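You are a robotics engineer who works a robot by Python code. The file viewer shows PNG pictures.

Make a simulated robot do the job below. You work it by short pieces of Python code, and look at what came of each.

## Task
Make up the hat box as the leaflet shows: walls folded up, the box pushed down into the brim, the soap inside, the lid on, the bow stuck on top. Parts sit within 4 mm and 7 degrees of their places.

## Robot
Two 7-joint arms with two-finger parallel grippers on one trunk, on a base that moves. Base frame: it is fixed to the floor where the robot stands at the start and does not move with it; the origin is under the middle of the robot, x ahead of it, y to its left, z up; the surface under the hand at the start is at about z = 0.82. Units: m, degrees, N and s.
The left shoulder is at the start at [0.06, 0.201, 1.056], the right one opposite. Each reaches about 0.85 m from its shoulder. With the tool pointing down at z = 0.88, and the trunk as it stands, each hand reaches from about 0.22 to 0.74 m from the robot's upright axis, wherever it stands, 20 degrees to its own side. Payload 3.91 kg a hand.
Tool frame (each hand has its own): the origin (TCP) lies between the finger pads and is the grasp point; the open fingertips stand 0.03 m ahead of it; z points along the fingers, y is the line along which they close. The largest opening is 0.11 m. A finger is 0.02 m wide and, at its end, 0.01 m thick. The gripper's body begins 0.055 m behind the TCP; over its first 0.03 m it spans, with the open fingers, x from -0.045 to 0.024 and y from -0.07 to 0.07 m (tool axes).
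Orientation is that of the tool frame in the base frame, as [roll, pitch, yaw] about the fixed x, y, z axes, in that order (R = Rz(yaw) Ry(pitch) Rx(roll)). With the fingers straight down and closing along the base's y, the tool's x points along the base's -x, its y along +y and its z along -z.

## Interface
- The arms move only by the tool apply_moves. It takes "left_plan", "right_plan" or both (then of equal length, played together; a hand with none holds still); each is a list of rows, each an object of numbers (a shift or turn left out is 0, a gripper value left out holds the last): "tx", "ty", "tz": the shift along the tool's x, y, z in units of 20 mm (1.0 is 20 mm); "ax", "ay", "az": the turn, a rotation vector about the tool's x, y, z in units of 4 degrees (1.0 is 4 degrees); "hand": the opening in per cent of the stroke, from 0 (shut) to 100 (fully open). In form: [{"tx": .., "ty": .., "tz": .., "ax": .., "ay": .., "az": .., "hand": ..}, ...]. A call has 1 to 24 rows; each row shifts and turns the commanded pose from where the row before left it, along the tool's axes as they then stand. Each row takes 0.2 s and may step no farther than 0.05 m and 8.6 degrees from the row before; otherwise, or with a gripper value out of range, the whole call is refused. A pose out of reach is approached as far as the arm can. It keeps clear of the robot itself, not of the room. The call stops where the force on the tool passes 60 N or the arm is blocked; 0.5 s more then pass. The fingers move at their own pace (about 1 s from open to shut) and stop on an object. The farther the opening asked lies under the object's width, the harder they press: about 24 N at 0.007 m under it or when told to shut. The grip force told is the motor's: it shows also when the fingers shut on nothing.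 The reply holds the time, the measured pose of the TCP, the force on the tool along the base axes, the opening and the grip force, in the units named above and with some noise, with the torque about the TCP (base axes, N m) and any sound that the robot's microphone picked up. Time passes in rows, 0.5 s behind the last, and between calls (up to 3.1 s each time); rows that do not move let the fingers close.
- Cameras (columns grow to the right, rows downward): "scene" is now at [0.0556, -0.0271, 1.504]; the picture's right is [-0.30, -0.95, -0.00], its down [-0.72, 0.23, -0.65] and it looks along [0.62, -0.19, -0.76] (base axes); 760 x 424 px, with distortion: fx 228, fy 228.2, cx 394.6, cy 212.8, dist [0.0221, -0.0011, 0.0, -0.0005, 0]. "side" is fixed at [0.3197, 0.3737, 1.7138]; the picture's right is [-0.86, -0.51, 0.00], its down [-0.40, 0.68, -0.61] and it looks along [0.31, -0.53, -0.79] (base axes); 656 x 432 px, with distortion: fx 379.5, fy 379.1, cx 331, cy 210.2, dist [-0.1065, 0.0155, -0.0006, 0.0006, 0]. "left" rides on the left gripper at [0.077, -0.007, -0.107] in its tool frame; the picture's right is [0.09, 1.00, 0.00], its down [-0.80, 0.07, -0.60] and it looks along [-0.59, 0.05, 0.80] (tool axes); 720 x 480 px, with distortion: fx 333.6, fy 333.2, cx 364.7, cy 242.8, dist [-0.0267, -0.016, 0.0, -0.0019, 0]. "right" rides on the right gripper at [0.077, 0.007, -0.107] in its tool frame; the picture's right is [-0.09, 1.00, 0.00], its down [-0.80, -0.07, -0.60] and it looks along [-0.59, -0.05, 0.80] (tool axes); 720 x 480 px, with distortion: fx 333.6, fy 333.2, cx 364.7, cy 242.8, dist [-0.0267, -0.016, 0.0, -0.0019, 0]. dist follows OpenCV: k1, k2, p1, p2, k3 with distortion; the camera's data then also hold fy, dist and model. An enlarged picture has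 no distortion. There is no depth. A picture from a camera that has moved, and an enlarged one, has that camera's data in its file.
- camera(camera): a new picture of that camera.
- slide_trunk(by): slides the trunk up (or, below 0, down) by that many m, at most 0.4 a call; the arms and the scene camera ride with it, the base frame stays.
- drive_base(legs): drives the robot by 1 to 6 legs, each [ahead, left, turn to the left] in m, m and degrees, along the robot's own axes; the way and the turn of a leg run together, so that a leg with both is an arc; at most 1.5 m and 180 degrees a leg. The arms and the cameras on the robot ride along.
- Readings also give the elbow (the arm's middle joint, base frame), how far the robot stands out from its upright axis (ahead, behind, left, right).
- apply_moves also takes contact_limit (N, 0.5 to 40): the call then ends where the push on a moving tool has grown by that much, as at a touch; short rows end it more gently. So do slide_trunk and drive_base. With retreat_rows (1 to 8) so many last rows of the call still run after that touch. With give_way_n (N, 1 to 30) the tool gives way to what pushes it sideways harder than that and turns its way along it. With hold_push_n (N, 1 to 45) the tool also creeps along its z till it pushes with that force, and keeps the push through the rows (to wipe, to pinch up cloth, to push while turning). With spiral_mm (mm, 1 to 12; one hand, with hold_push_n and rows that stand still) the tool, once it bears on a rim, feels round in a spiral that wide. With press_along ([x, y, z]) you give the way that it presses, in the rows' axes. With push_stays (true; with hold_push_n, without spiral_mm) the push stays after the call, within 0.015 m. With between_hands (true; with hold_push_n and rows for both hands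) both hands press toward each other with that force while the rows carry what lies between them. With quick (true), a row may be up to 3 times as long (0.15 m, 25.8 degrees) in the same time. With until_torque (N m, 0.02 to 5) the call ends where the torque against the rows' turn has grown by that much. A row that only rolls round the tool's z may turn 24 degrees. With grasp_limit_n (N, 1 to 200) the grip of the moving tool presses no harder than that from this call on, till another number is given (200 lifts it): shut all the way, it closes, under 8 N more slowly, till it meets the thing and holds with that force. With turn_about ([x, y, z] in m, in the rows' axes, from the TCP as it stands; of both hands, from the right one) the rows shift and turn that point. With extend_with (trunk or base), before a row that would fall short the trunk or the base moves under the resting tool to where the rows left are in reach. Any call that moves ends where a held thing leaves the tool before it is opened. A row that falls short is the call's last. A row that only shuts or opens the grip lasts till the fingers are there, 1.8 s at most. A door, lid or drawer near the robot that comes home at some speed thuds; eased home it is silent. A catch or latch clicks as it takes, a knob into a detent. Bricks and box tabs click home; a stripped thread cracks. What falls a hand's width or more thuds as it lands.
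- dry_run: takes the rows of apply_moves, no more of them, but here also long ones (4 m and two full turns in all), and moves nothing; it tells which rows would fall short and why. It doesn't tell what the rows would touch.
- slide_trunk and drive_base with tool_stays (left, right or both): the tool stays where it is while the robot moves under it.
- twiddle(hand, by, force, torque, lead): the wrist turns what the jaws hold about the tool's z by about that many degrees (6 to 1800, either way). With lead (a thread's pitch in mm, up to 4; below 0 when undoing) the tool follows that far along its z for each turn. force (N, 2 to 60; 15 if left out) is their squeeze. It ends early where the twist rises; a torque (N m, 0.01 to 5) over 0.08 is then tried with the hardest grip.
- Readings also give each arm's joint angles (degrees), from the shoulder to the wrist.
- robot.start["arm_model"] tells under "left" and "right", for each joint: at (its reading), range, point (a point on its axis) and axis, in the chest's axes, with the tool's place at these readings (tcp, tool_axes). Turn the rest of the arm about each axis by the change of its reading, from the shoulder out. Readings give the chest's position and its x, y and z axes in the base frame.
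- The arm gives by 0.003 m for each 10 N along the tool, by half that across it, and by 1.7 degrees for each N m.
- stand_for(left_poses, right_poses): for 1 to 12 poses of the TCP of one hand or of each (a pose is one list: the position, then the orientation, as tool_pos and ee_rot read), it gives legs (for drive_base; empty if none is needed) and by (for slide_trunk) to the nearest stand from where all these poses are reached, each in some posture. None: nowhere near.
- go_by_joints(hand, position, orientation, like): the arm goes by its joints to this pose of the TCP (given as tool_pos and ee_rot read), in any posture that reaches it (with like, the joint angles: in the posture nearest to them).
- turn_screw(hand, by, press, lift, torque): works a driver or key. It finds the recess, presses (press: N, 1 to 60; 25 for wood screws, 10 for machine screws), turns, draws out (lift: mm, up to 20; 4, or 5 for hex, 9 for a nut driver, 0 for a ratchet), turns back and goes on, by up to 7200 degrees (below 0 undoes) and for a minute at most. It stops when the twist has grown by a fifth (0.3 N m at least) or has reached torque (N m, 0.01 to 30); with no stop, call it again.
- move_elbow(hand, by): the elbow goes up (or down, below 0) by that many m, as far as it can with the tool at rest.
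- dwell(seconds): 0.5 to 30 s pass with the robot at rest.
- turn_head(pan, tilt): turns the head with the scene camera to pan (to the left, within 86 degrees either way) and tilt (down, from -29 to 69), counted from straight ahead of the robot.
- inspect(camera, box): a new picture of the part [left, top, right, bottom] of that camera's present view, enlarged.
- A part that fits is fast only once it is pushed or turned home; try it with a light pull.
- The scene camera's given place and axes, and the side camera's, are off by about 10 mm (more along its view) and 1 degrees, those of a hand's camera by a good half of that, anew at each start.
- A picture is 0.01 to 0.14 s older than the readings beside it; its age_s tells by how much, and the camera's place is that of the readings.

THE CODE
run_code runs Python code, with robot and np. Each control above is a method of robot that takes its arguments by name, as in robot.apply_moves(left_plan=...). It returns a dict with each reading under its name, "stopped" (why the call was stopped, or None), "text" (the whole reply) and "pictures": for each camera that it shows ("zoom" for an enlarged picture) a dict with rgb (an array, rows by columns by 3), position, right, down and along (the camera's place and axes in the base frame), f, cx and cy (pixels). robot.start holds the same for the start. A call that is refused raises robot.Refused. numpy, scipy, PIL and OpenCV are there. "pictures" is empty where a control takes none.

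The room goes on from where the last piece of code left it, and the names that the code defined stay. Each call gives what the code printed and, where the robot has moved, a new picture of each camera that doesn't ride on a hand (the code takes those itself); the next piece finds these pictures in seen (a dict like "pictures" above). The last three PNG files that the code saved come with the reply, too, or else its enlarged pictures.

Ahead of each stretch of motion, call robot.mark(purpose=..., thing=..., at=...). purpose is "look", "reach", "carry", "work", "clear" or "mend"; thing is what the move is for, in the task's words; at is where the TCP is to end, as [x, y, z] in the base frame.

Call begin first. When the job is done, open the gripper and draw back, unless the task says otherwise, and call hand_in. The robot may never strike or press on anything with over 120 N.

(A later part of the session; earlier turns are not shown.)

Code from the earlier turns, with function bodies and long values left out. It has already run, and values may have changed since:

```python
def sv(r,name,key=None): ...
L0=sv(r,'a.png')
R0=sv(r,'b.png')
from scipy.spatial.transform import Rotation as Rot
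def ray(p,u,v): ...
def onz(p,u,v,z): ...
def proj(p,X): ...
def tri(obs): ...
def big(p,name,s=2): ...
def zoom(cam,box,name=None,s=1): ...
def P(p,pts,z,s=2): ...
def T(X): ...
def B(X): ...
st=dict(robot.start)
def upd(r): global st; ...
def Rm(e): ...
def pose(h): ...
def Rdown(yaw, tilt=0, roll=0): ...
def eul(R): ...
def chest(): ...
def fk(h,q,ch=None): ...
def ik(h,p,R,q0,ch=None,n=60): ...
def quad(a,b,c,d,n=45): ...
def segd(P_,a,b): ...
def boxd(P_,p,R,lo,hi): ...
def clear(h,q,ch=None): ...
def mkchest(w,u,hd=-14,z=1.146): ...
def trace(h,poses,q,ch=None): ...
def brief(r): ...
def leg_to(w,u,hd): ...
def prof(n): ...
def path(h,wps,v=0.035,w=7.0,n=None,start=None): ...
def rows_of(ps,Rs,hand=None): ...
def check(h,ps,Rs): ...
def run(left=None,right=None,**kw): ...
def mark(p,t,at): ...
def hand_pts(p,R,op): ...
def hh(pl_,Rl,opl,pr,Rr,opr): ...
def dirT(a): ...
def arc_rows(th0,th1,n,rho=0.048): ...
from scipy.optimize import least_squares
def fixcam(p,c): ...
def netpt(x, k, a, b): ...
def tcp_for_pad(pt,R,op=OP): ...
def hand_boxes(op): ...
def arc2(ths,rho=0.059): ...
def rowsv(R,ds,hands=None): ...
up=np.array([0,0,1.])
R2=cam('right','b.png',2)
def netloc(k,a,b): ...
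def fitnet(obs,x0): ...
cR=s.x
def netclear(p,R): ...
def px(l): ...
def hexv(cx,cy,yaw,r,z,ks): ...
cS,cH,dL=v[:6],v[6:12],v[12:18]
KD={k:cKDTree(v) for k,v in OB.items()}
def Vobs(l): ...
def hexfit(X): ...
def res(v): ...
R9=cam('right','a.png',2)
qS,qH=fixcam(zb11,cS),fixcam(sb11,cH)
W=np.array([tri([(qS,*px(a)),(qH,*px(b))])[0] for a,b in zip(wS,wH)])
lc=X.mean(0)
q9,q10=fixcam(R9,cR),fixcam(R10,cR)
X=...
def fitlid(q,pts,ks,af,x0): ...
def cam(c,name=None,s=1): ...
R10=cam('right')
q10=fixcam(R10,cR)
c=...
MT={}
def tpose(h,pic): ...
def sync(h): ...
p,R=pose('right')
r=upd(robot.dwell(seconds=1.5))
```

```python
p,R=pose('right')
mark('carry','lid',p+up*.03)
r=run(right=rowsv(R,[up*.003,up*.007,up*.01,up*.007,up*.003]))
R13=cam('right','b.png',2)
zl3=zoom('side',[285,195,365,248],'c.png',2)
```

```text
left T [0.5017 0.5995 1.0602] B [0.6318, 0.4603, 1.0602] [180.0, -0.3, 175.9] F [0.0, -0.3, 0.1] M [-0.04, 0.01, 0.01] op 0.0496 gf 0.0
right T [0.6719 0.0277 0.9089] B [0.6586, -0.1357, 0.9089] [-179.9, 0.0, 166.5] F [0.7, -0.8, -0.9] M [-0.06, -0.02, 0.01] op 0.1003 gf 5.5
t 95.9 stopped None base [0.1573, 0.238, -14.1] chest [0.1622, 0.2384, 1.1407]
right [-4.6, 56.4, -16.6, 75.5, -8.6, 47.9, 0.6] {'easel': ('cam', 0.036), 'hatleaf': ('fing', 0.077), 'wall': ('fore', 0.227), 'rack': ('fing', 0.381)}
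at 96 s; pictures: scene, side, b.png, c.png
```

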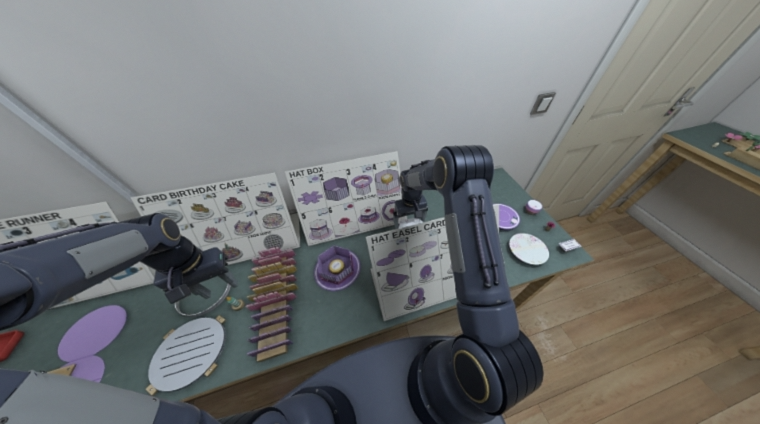

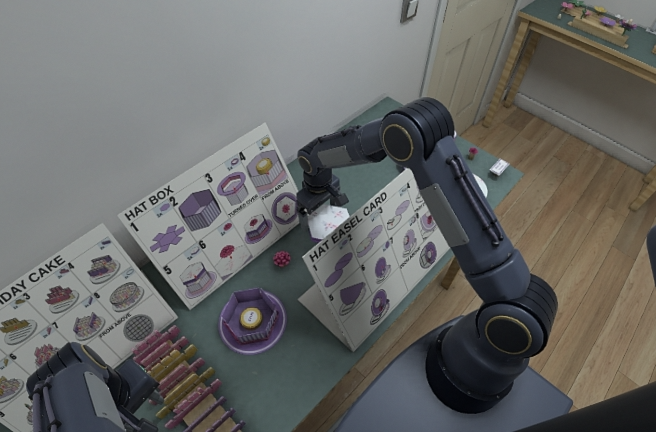

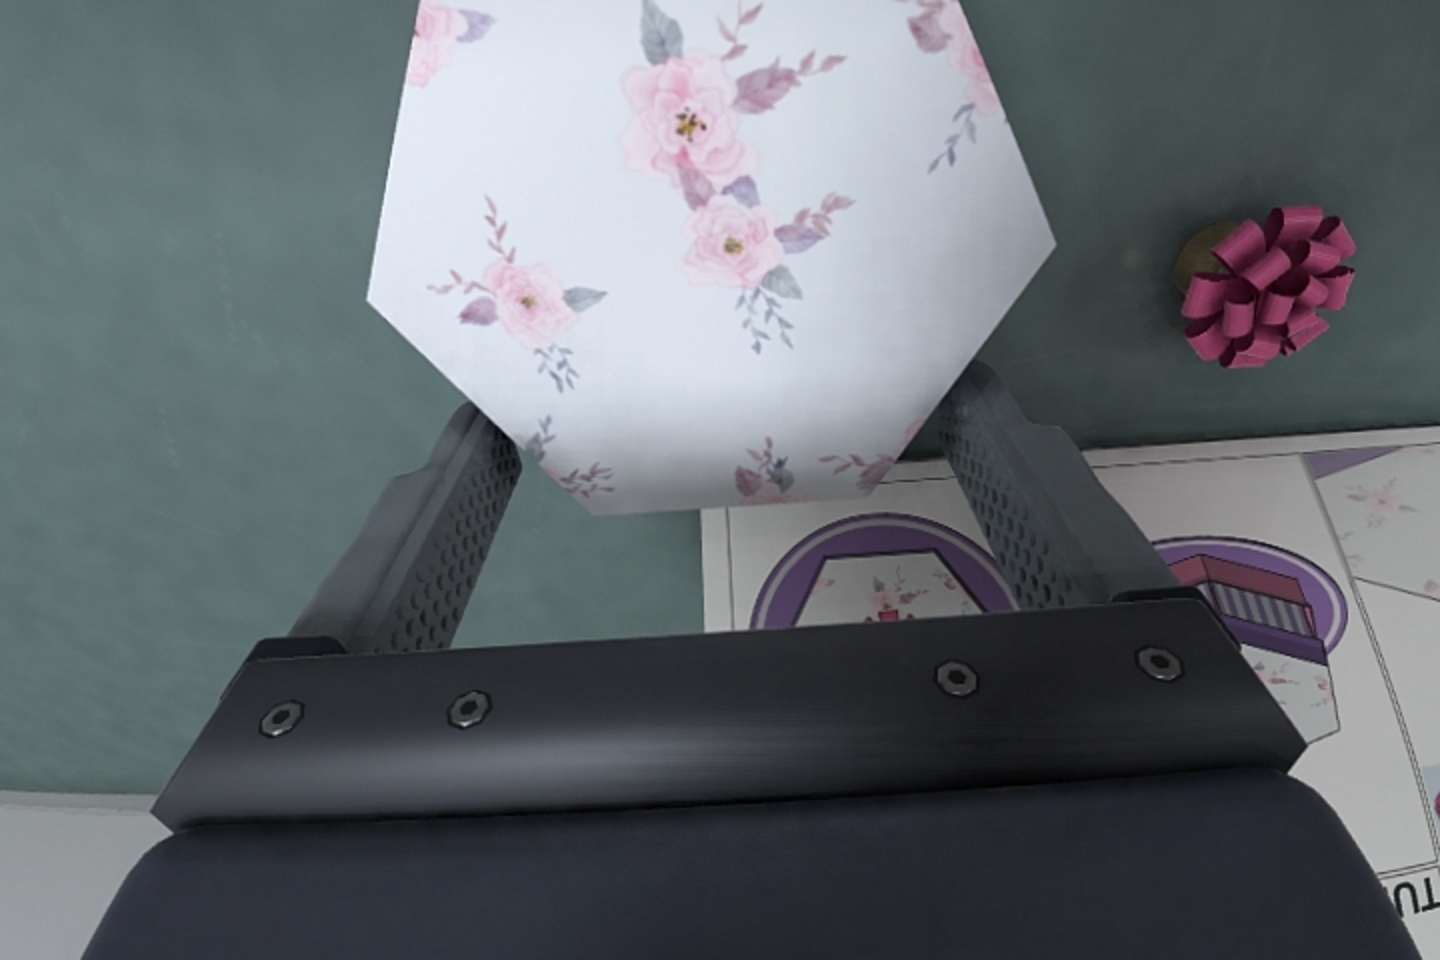

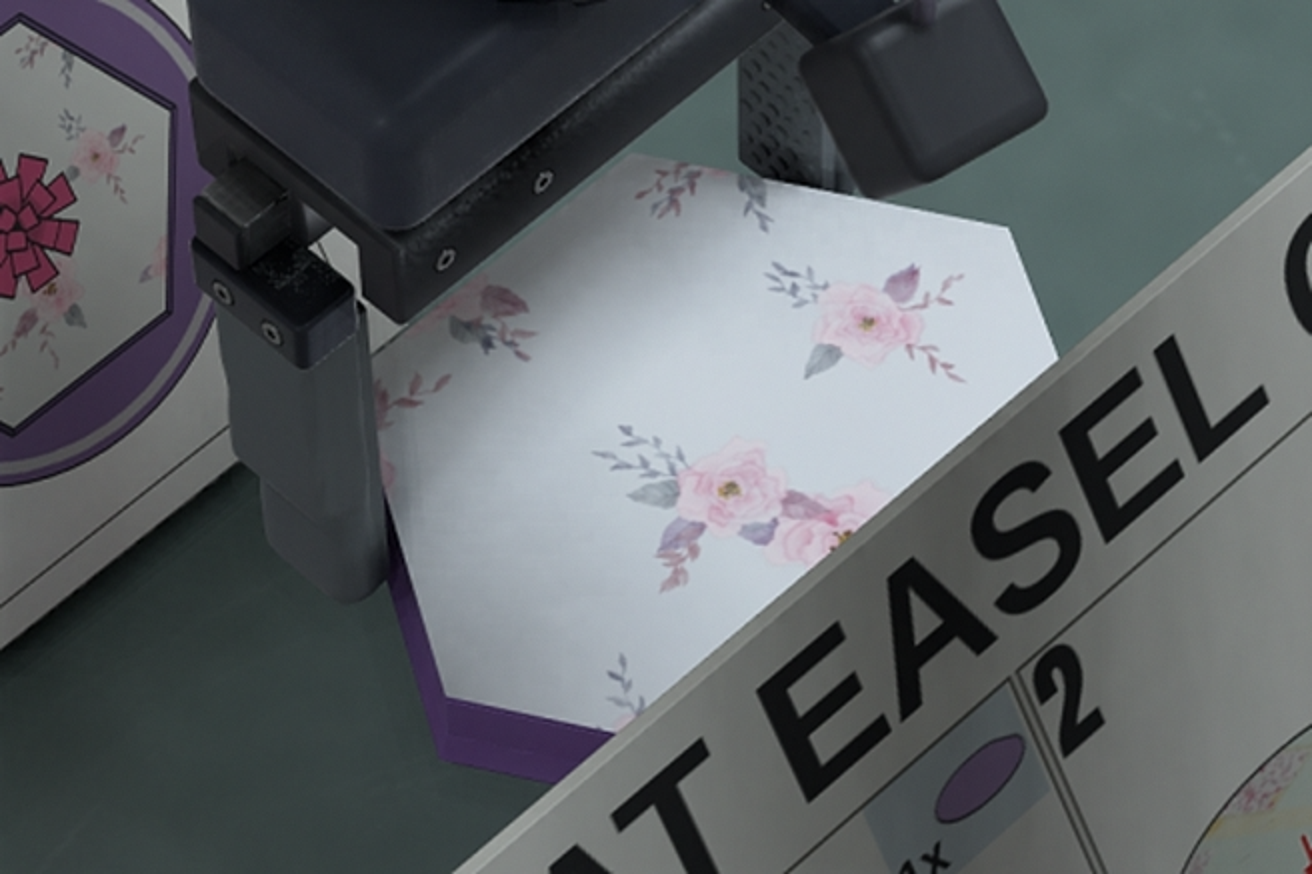

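```python
p,R=pose('right')
cLid=np.array([0.038,-0.001,0.021]);wc=W.mean(0);print(T(wc))
Rb=Rdown(26.7+166.3,0)
hov=np.r_[wc[:2],0.904]-Rb@cLid
pr=path('right',[(B([0.68,0.09,0.952]),R),(B([0.678,0.24,0.958]),Rdown(172)),(hov+up*.026+dirT(0)*.006,Rb),(hov,Rb)],v=0.026,w=5);check('right',*pr)
LP=np.concatenate([hexv(0,0,0,r_,z,range(6)) for r_,z in((.066,0),(.068,.016))])
print([(round(float(KD['easel'].query(a+(cLid+LP)@b.T)[0].min()),3),round(float((a+(cLid+LP)@b.T)[:,2].min()),3)) for a,b in zip(*pr)])
print(robot.dry_run(right_plan=rows_of(*pr))['text'])
mark('carry','lid',hov-up*.02)
r=run(right=rows_of(*pr))
R14=cam('right','a.png',2)
sb12=zoom('scene',[285,228,391,287],'b.png',2)
zb12=zoom('side',[195,270,310,347],'c.png',2)
```

```text
[[0.5951 0.3403 0.8794]]
right rows 17 maxerr 0.0001 q [-34.  71.  -9.  64. -11.  56.  10.] {'easel': ('cam', 0.038), 'hatleaf': ('fing', 0.074), 'wall': ('j6', 0.207), 'rack': ('fing', 0.062)}
[(0.023, 0.872), (0.025, 0.878), (0.029, 0.891), (0.035, 0.907), (0.038, 0.915), (0.039, 0.917), (0.04, 0.918), (0.041, 0.92), (0.041, 0.92), (0.042, 0.921), (0.041, 0.921), (0.036, 0.921), (0.035, 0.92), (0.047, 0.919), (0.059, 0.917), (0.062, 0.914), (0.061, 0.898), (0.06, 0.888)]
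every row is in reach
left T [0.5029 0.6007 1.0603] B [0.6333, 0.4612, 1.0603] [180.0, -0.3, 175.9] F [-0.1, 0.1, 0.6] M [-0.02, -0.02, 0.0] op 0.0496 gf 0.1
right T [0.6287 0.3611 0.9249] B [0.6974, 0.1983, 0.9249] [-179.9, -0.2, -167.1] F [-0.2, 0.1, -1.0] M [0.0, -0.03, -0.02] op 0.1002 gf 5.4
t 99.9 stopped None base [0.1573, 0.238, -14.1] chest [0.1618, 0.2399, 1.1399]
right [-34.3, 71.4, -8.4, 63.4, -11.1, 56.4, 11.0] {'easel': ('cam', 0.07), 'hatleaf': ('fing', 0.095), 'wall': ('body', 0.244), 'rack': ('fing', 0.058)}
at 100 s; pictures: scene, side, a.png, b.png, c.png
```

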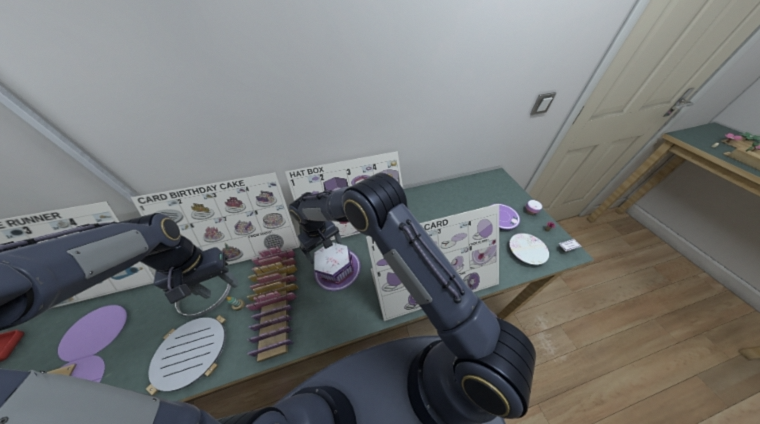

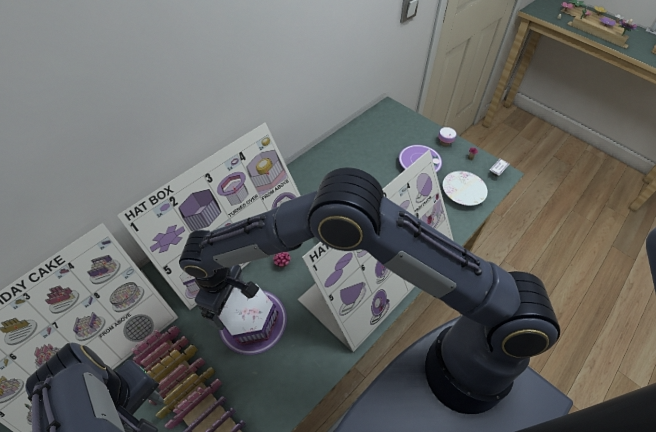

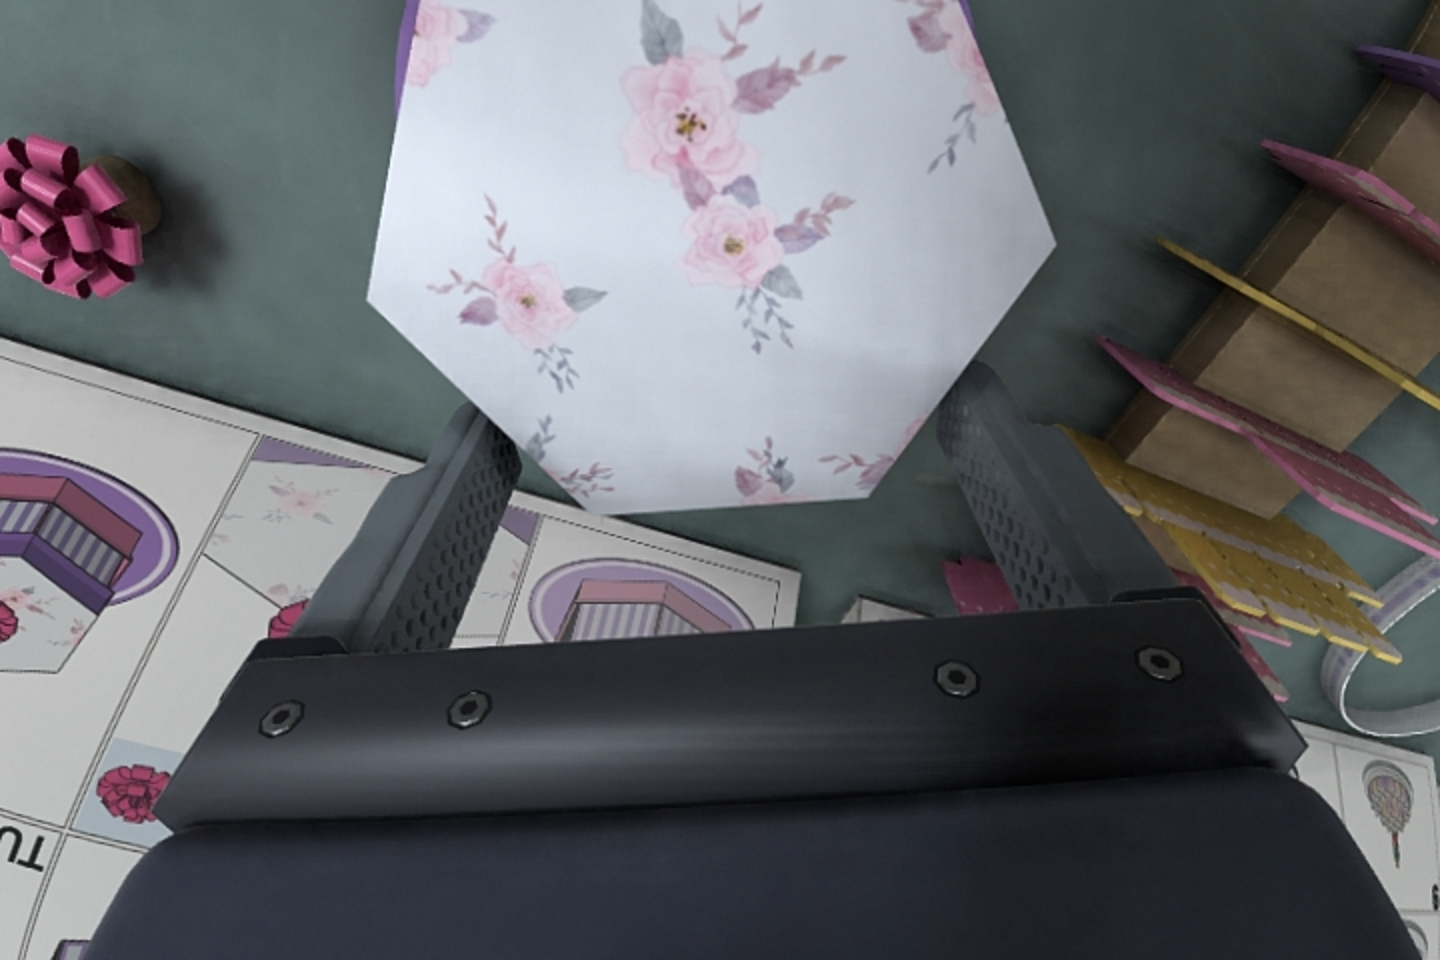

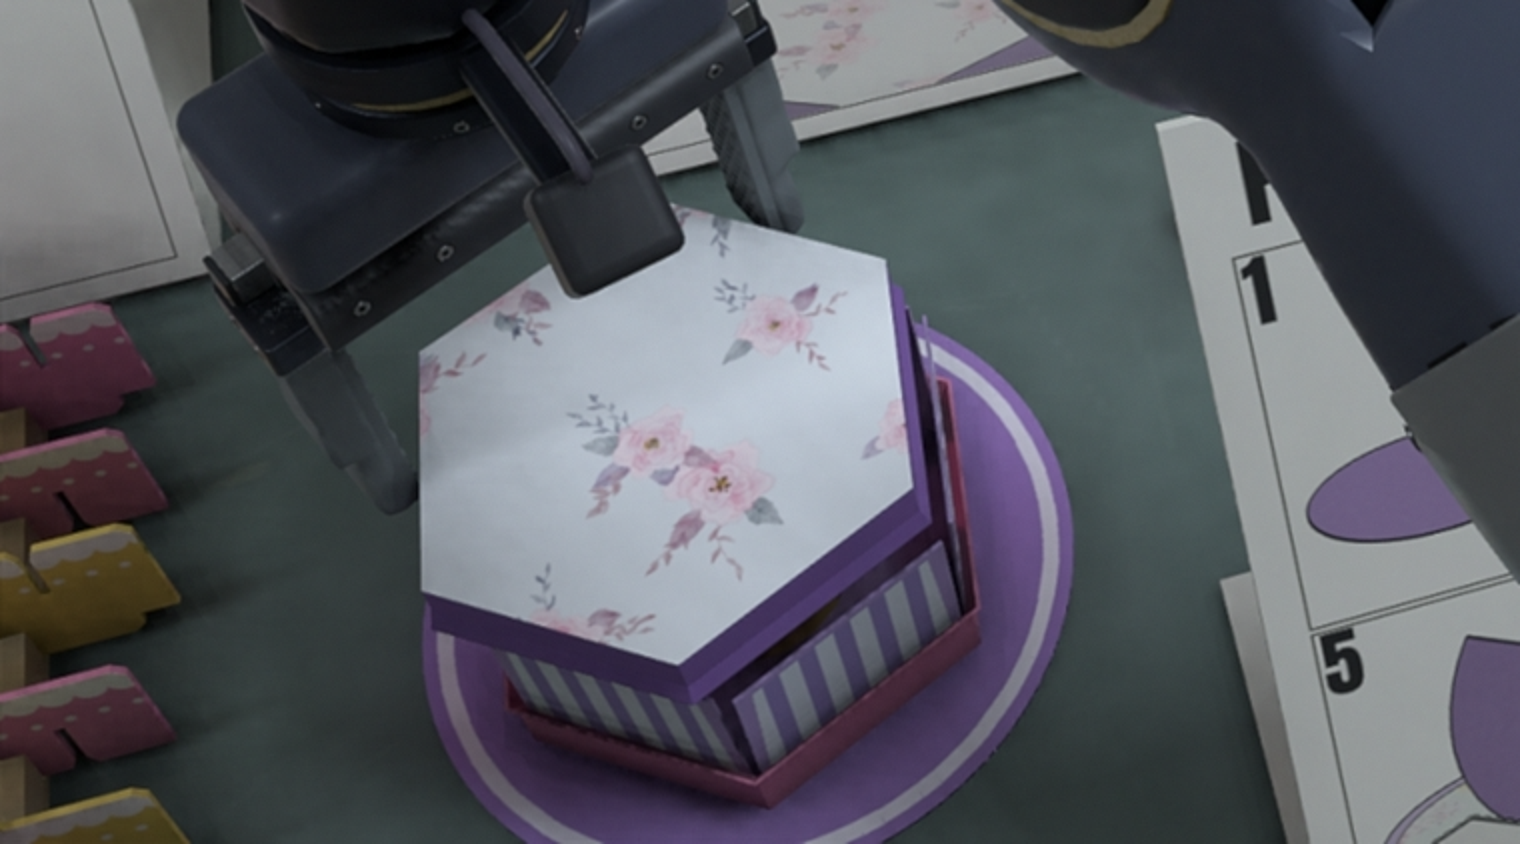

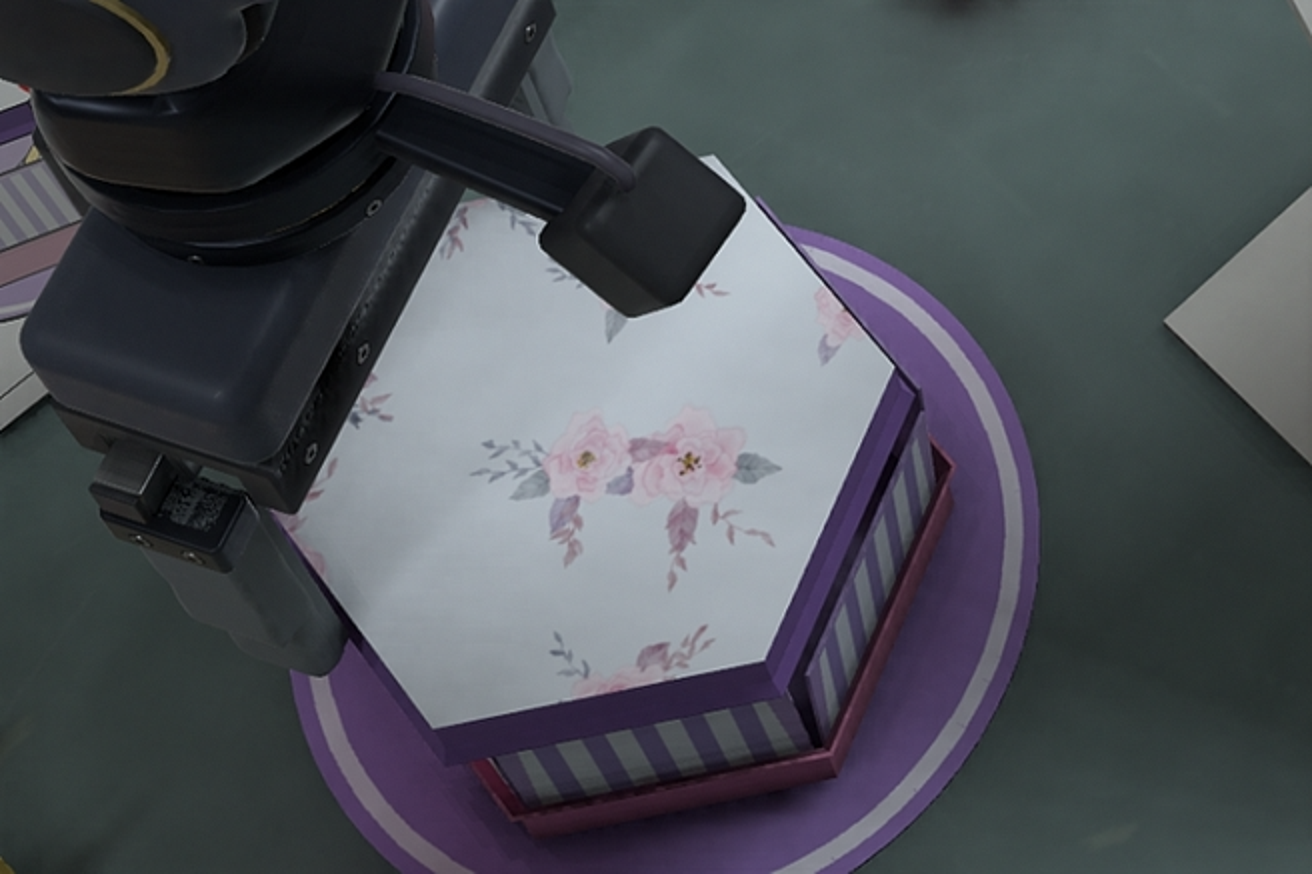

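```python
refH=P(qH,[(661,602),(868,444),(851,217)],0.8794);refH=np.r_[refH,P(qH,[(431,611),(906,513),(877,282)],0.8413),P(qH,[(1148,482)],0.823)]
def fitlid2(picH,refpx,topH,botH,picS,topS,botS,geo=None):
    def rs(v):
        qh=fixcam(picH,cH+np.r_[0,0,0,v[9:11],0]);qs=fixcam(picS,cS);Rn=Rot.from_rotvec(v[3:6]).as_matrix();rt,rb,hh_=v[6:9];o=[]
        o+=list((proj(qh,refH[list(refpx)])-px(list(refpx.values()))).ravel())
        for q_,top_,bot_ in((qh,topH,botH),(qs,topS,botS)):
            if top_:o+=list((proj(q_,hexv(0,0,0,rt,0,list(top_))@Rn.T+v[:3])-px(list(top_.values()))).ravel())
            if bot_:o+=list((proj(q_,hexv(0,0,0,rb,-hh_,list(bot_))@Rn.T+v[:3])-px(list(bot_.values()))).ravel())
        if geo is not None:o+=list((v[6:9]-geo)/.0001)
        return np.array(o)
    s=least_squares(rs,np.r_[wc[:2],.9,0,0,np.radians(72.7),.0656,.068,.016,0,0],x_scale=.001);v=s.x;Rn=Rot.from_rotvec(v[3:6]).as_matrix()
    print('top',T(v[:3]),'mouth',T(v[:3]-Rn[:,2]*v[8]),'rpy',eul(Rn)+[0,0,14],'af',v[6:8]*1.732,'h',v[8],'res',np.abs(s.fun).max(),np.sqrt((s.fun**2).mean()));return v,Rn
v,Rn=fitlid2(sb12,dict(enumerate([(735,702),(941,542),(924,316),(504,708),(979,610),(950,379),(1221,580)])),
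  {5:(419,352),0:(421,593),1:(680,665),2:(912,489),3:(886,260)},{0:(432,629),1:(692,702),2:(932,519),3:(903,288)},
  zb12,{0:(432,729),1:(766,660),2:(895,367),3:(714,155)},{0:(443,766),1:(781,695),2:(917,391)})
geo=v[6:9];mouth=v[:3]-Rn[:,2]*v[8]
print('walls',T(wc),[round(float(((W[2*k]+W[2*k+1])/2-wc)@dirT(86.7+60*k)),4) for k in range(6)])
print([round(float(((W[2*k]+W[2*k+1])/2-mouth)@dirT(86.7+60*k)),4) for k in range(6)])
```

```text
top [[0.5949 0.3457 0.9052]] mouth [[0.5946 0.3458 0.8905]] rpy [ 1.113   0.0019 86.8545] af [0.1141 0.1179] h 0.01464972594147673 res 1.1625614870890786 0.549291950177935
walls [[0.5951 0.3403 0.8794]] [0.055, 0.0556, 0.057, 0.0568, 0.0559, 0.0549]
[0.0496, 0.0523, 0.059, 0.0622, 0.0592, 0.0528]
at 100 s; pictures: none, as the robot has not moved
```

```python
p,R=pose('right');tgt=B([0.5945,0.3394,0.8825]);dl=tgt-mouth;print(dl)
mark('carry','lid',p+dl)
r=run(right=rowsv(R,[np.r_[dl[:2]*.5,dl[2]*.2],np.r_[dl[:2]*.5,dl[2]*.4],np.r_[0,0,dl[2]*.4]]))
sb13=zoom('scene',[285,228,391,287],'b.png',2)
zb13=zoom('side',[195,270,310,347],'c.png',2)
```

```text
[-0.0017 -0.0061 -0.008 ]
left T [0.503  0.6008 1.0603] B [0.6334, 0.4613, 1.0603] [180.0, -0.3, 175.9] F [0.2, -0.7, 0.2] M [0.0, -0.02, 0.01] op 0.0496 gf 0.1
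right T [0.6287 0.3539 0.9168] B [0.6956, 0.1913, 0.9168] [-179.9, -0.3, -167.1] F [-0.4, 0.7, -0.1] M [0.02, 0.01, 0.0] op 0.1002 gf 5.4
t 101.0 stopped None base [0.1573, 0.238, -14.1] chest [0.1618, 0.2399, 1.1399]
right [-33.6, 71.6, -8.5, 64.5, -11.2, 55.0, 10.6] {'easel': ('cam', 0.063), 'hatleaf': ('fing', 0.091), 'wall': ('body', 0.244), 'rack': ('fing', 0.061)}
at 101 s; pictures: scene, side, b.png, c.png
```

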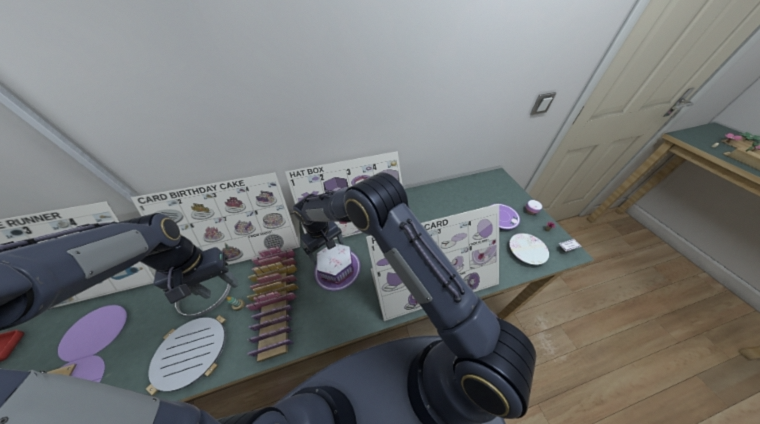

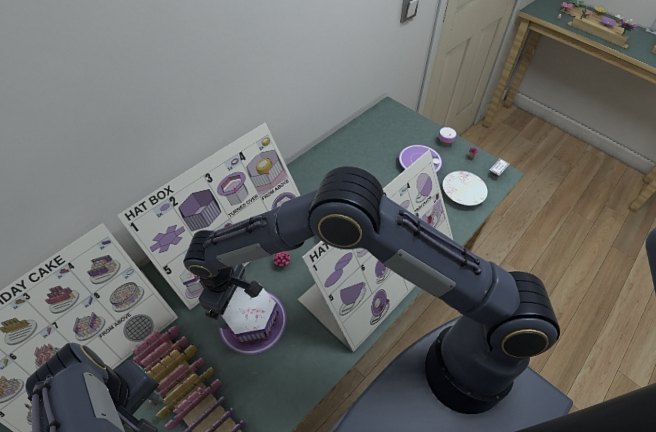

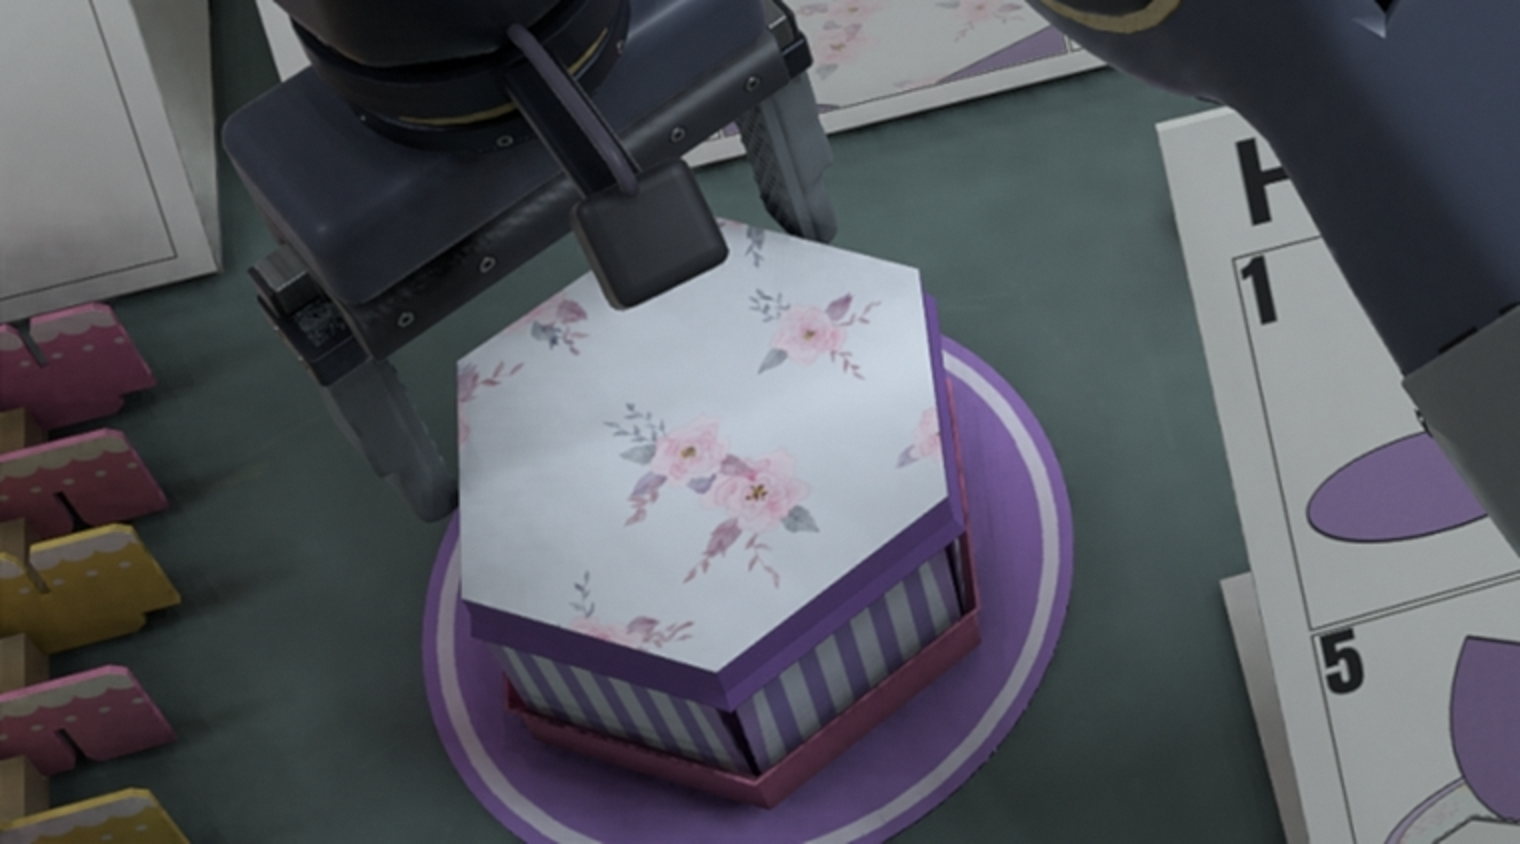

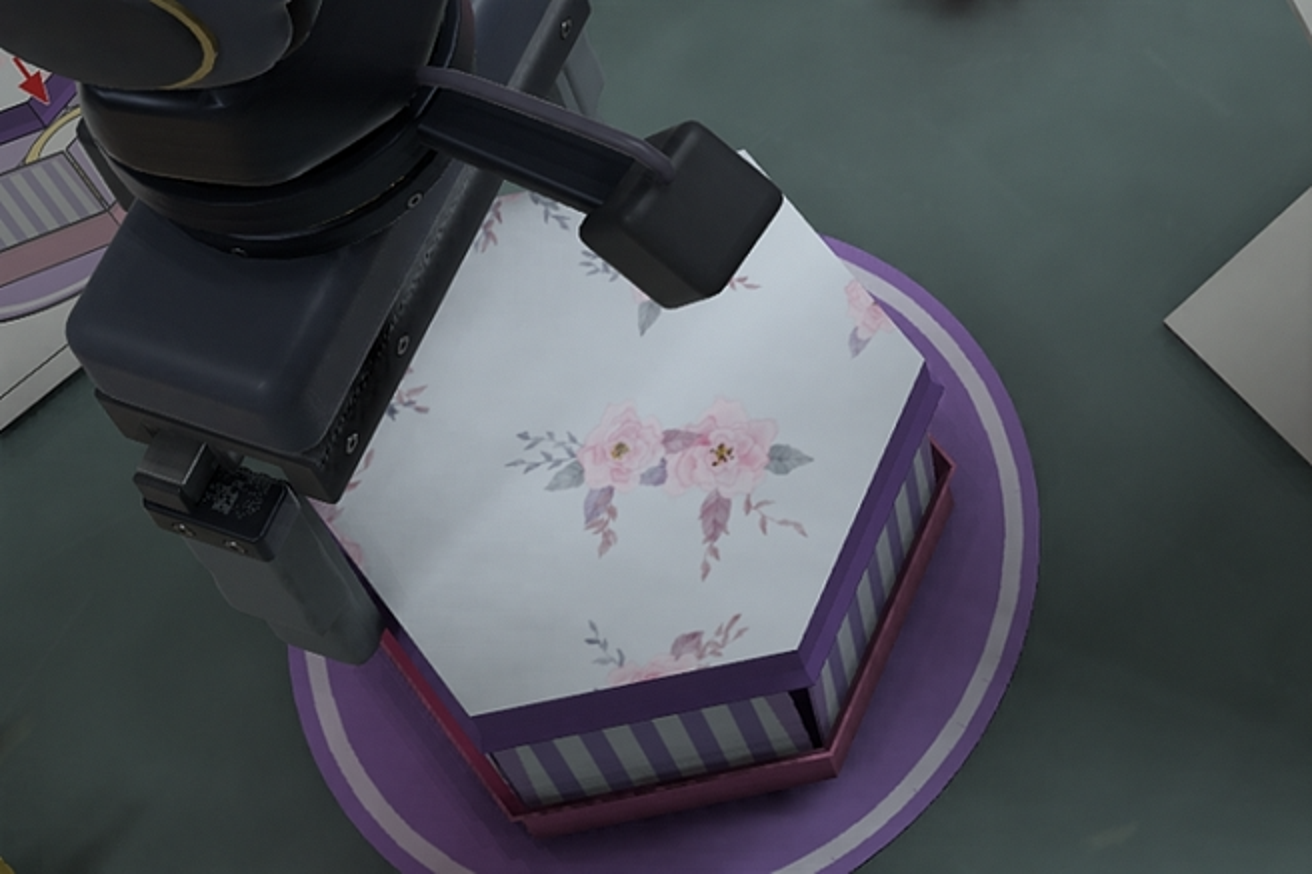

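```python
print(geo)
v,Rn=fitlid2(sb13,{3:(504,708),4:(979,610),6:(1221,580)},{5:(457,361),0:(461,600),1:(718,672),2:(947,496),3:(919,269)},{0:(472,637),1:(729,709),2:(965,526),3:(936,297)},zb13,{0:(470,716),1:(800,650),2:(925,361),3:(745,150)},{0:(481,753),1:(814,684),2:(944,385)},geo)
print(v,Rn)
print(W,wc)
```

```text
[0.0659 0.0681 0.0146]
top [[0.5951 0.3386 0.8969]] mouth [[0.5948 0.3386 0.8822]] rpy [ 0.8864  0.0031 86.8614] af [0.1141 0.1179] h 0.014658701336593968 res 1.4223715777027337 0.5345931041392076
[ 0.6593  0.1846  0.8969  0.0133  0.0099  1.2716  0.0659  0.0681  0.0147
 -0.0003  0.0003] [[ 0.2947 -0.9555  0.0148]
 [ 0.9556  0.2947 -0.0045]
 [-0.0001  0.0155  0.9999]]
[[0.705  0.2295 0.8801]
 [0.6478 0.2478 0.8796]
 [0.6453 0.2484 0.8781]
 [0.6006 0.2076 0.8795]
 [0.5974 0.2032 0.8803]
 [0.6108 0.1449 0.8794]
 [0.6148 0.1407 0.8792]
 [0.6718 0.123  0.8794]
 [0.6763 0.1256 0.8792]
 [0.7207 0.1664 0.879 ]
 [0.7197 0.1696 0.8796]
 [0.7066 0.2281 0.8794]] [0.6597 0.1862 0.8794]
at 101 s; pictures: none, as the robot has not moved
```

```python
sb14=zoom('scene',[285,228,391,287],'a.png',2)
zb14=zoom('side',[195,270,310,347],'b.png',2)
R15=cam('right','c.png',2)
print(T(pose('right')[0]), st['right_ee_rot'])
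```

```text
[[0.6287 0.3539 0.9168]] [-179.9, -0.3, -167.1]
at 101 s; pictures: a.png, b.png, c.png
```

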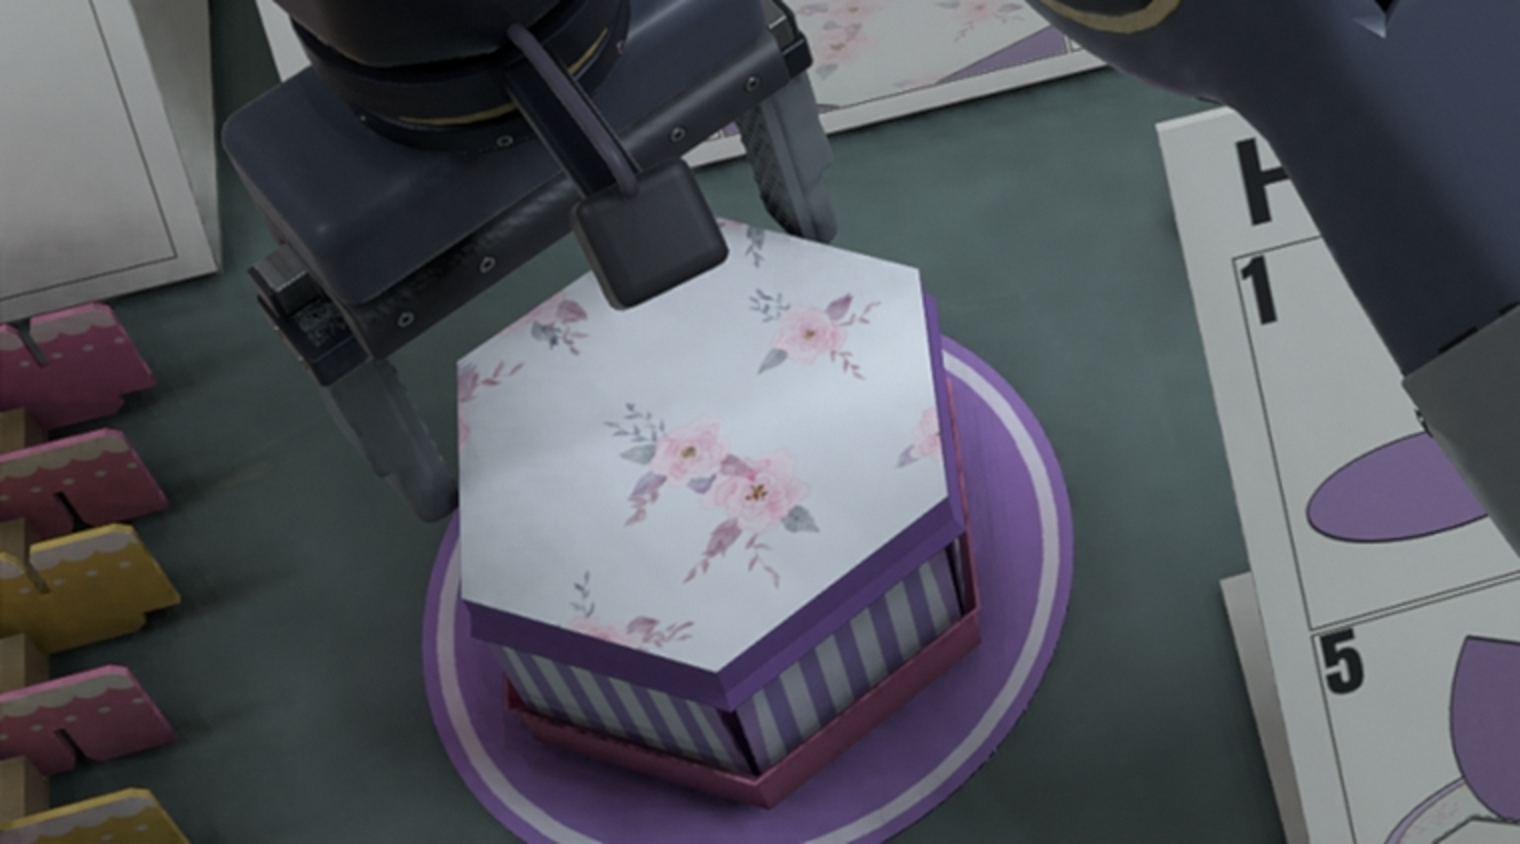

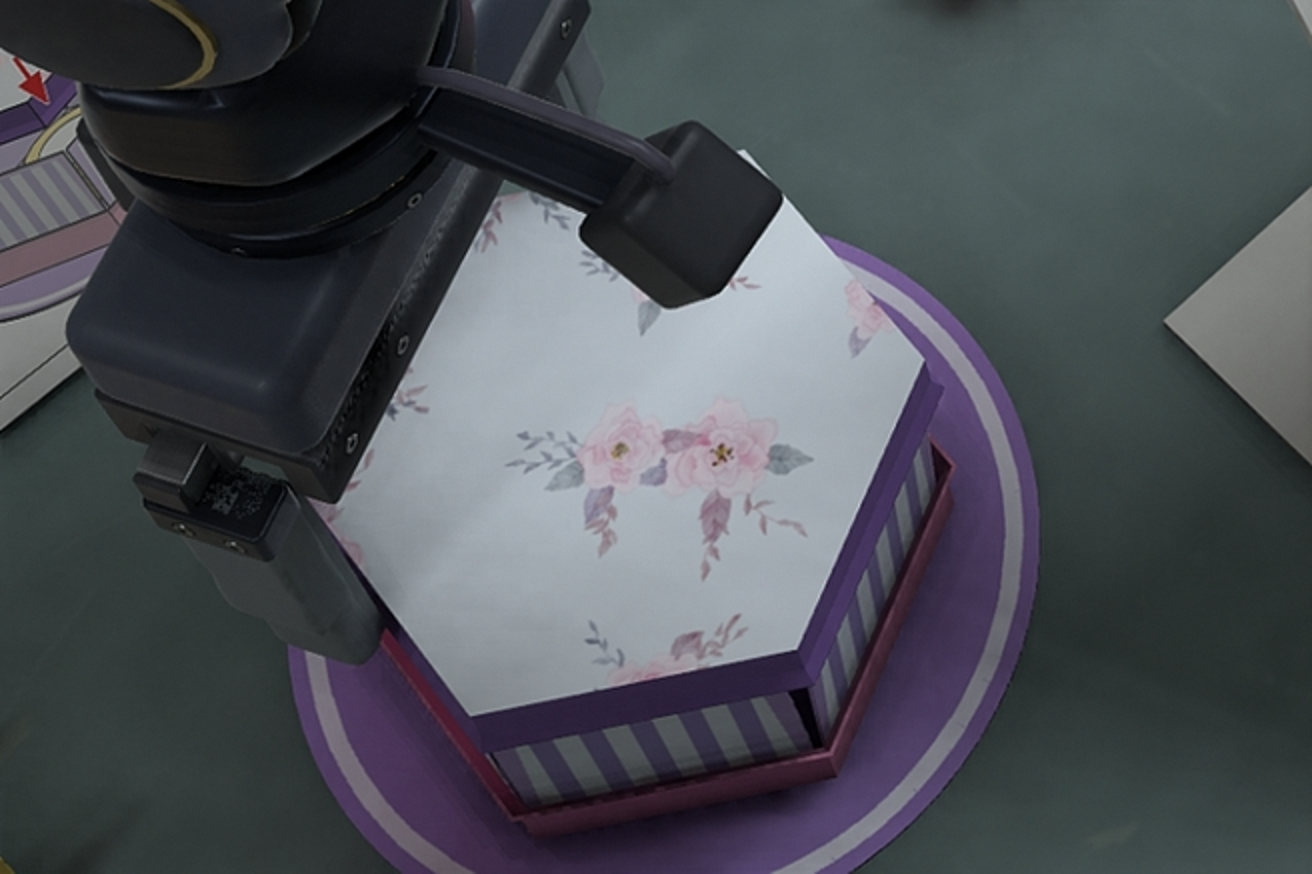

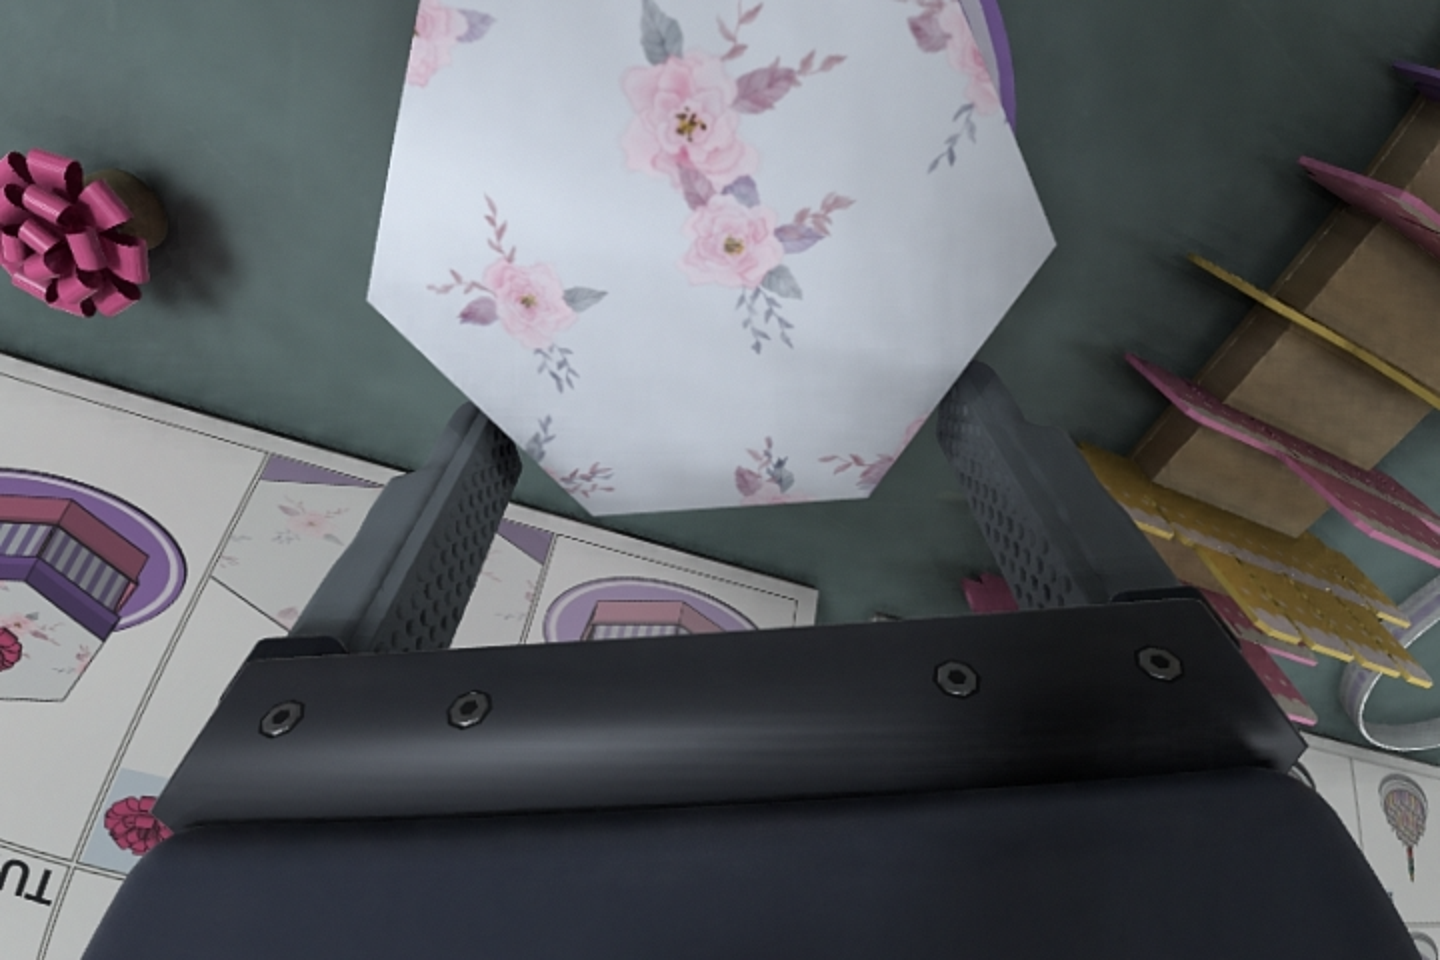

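```python
p0,R0_=pose('right')
dl=B([0.5948,0.3395,0])-B([0.5948,0.3386,0]);dl=np.array(dl).ravel()
mark('carry','lid',p0+dl+[0,0,-.014])
ds=[dl+[0,0,-.001]]+[[0,0,-.002]]*6+[[0,0,-.001]]
r=run(right=rowsv(R0_,ds),contact_limit=2.5)
print(T(pose('right')[0]))
sb15=zoom('scene',[285,228,391,287],'a.png',2)
zb15=zoom('side',[195,270,310,347],'b.png',2)
R16=cam('right','c.png',2)
```

```text
left T [0.503  0.6008 1.0603] B [0.6334, 0.4613, 1.0603] [180.0, -0.3, 175.9] F [-0.2, 1.0, 0.0] M [-0.02, -0.01, -0.02] op 0.0496 gf 0.1
right T [0.6287 0.3537 0.904 ] B [0.6956, 0.1911, 0.904] [180.0, -0.2, -167.1] F [-0.4, 0.1, -0.8] M [0.02, -0.03, -0.04] op 0.0999 gf 4.8
t 103.5 stopped None base [0.1573, 0.238, -14.1] chest [0.1618, 0.2399, 1.1399]
right [-33.2, 73.1, -8.6, 64.1, -11.3, 53.8, 10.6] {'easel': ('cam', 0.063), 'hatleaf': ('fing', 0.084), 'wall': ('body', 0.243), 'rack': ('fing', 0.058)}
[[0.6287 0.3537 0.904 ]]
at 104 s; pictures: scene, side, a.png, b.png, c.png
```

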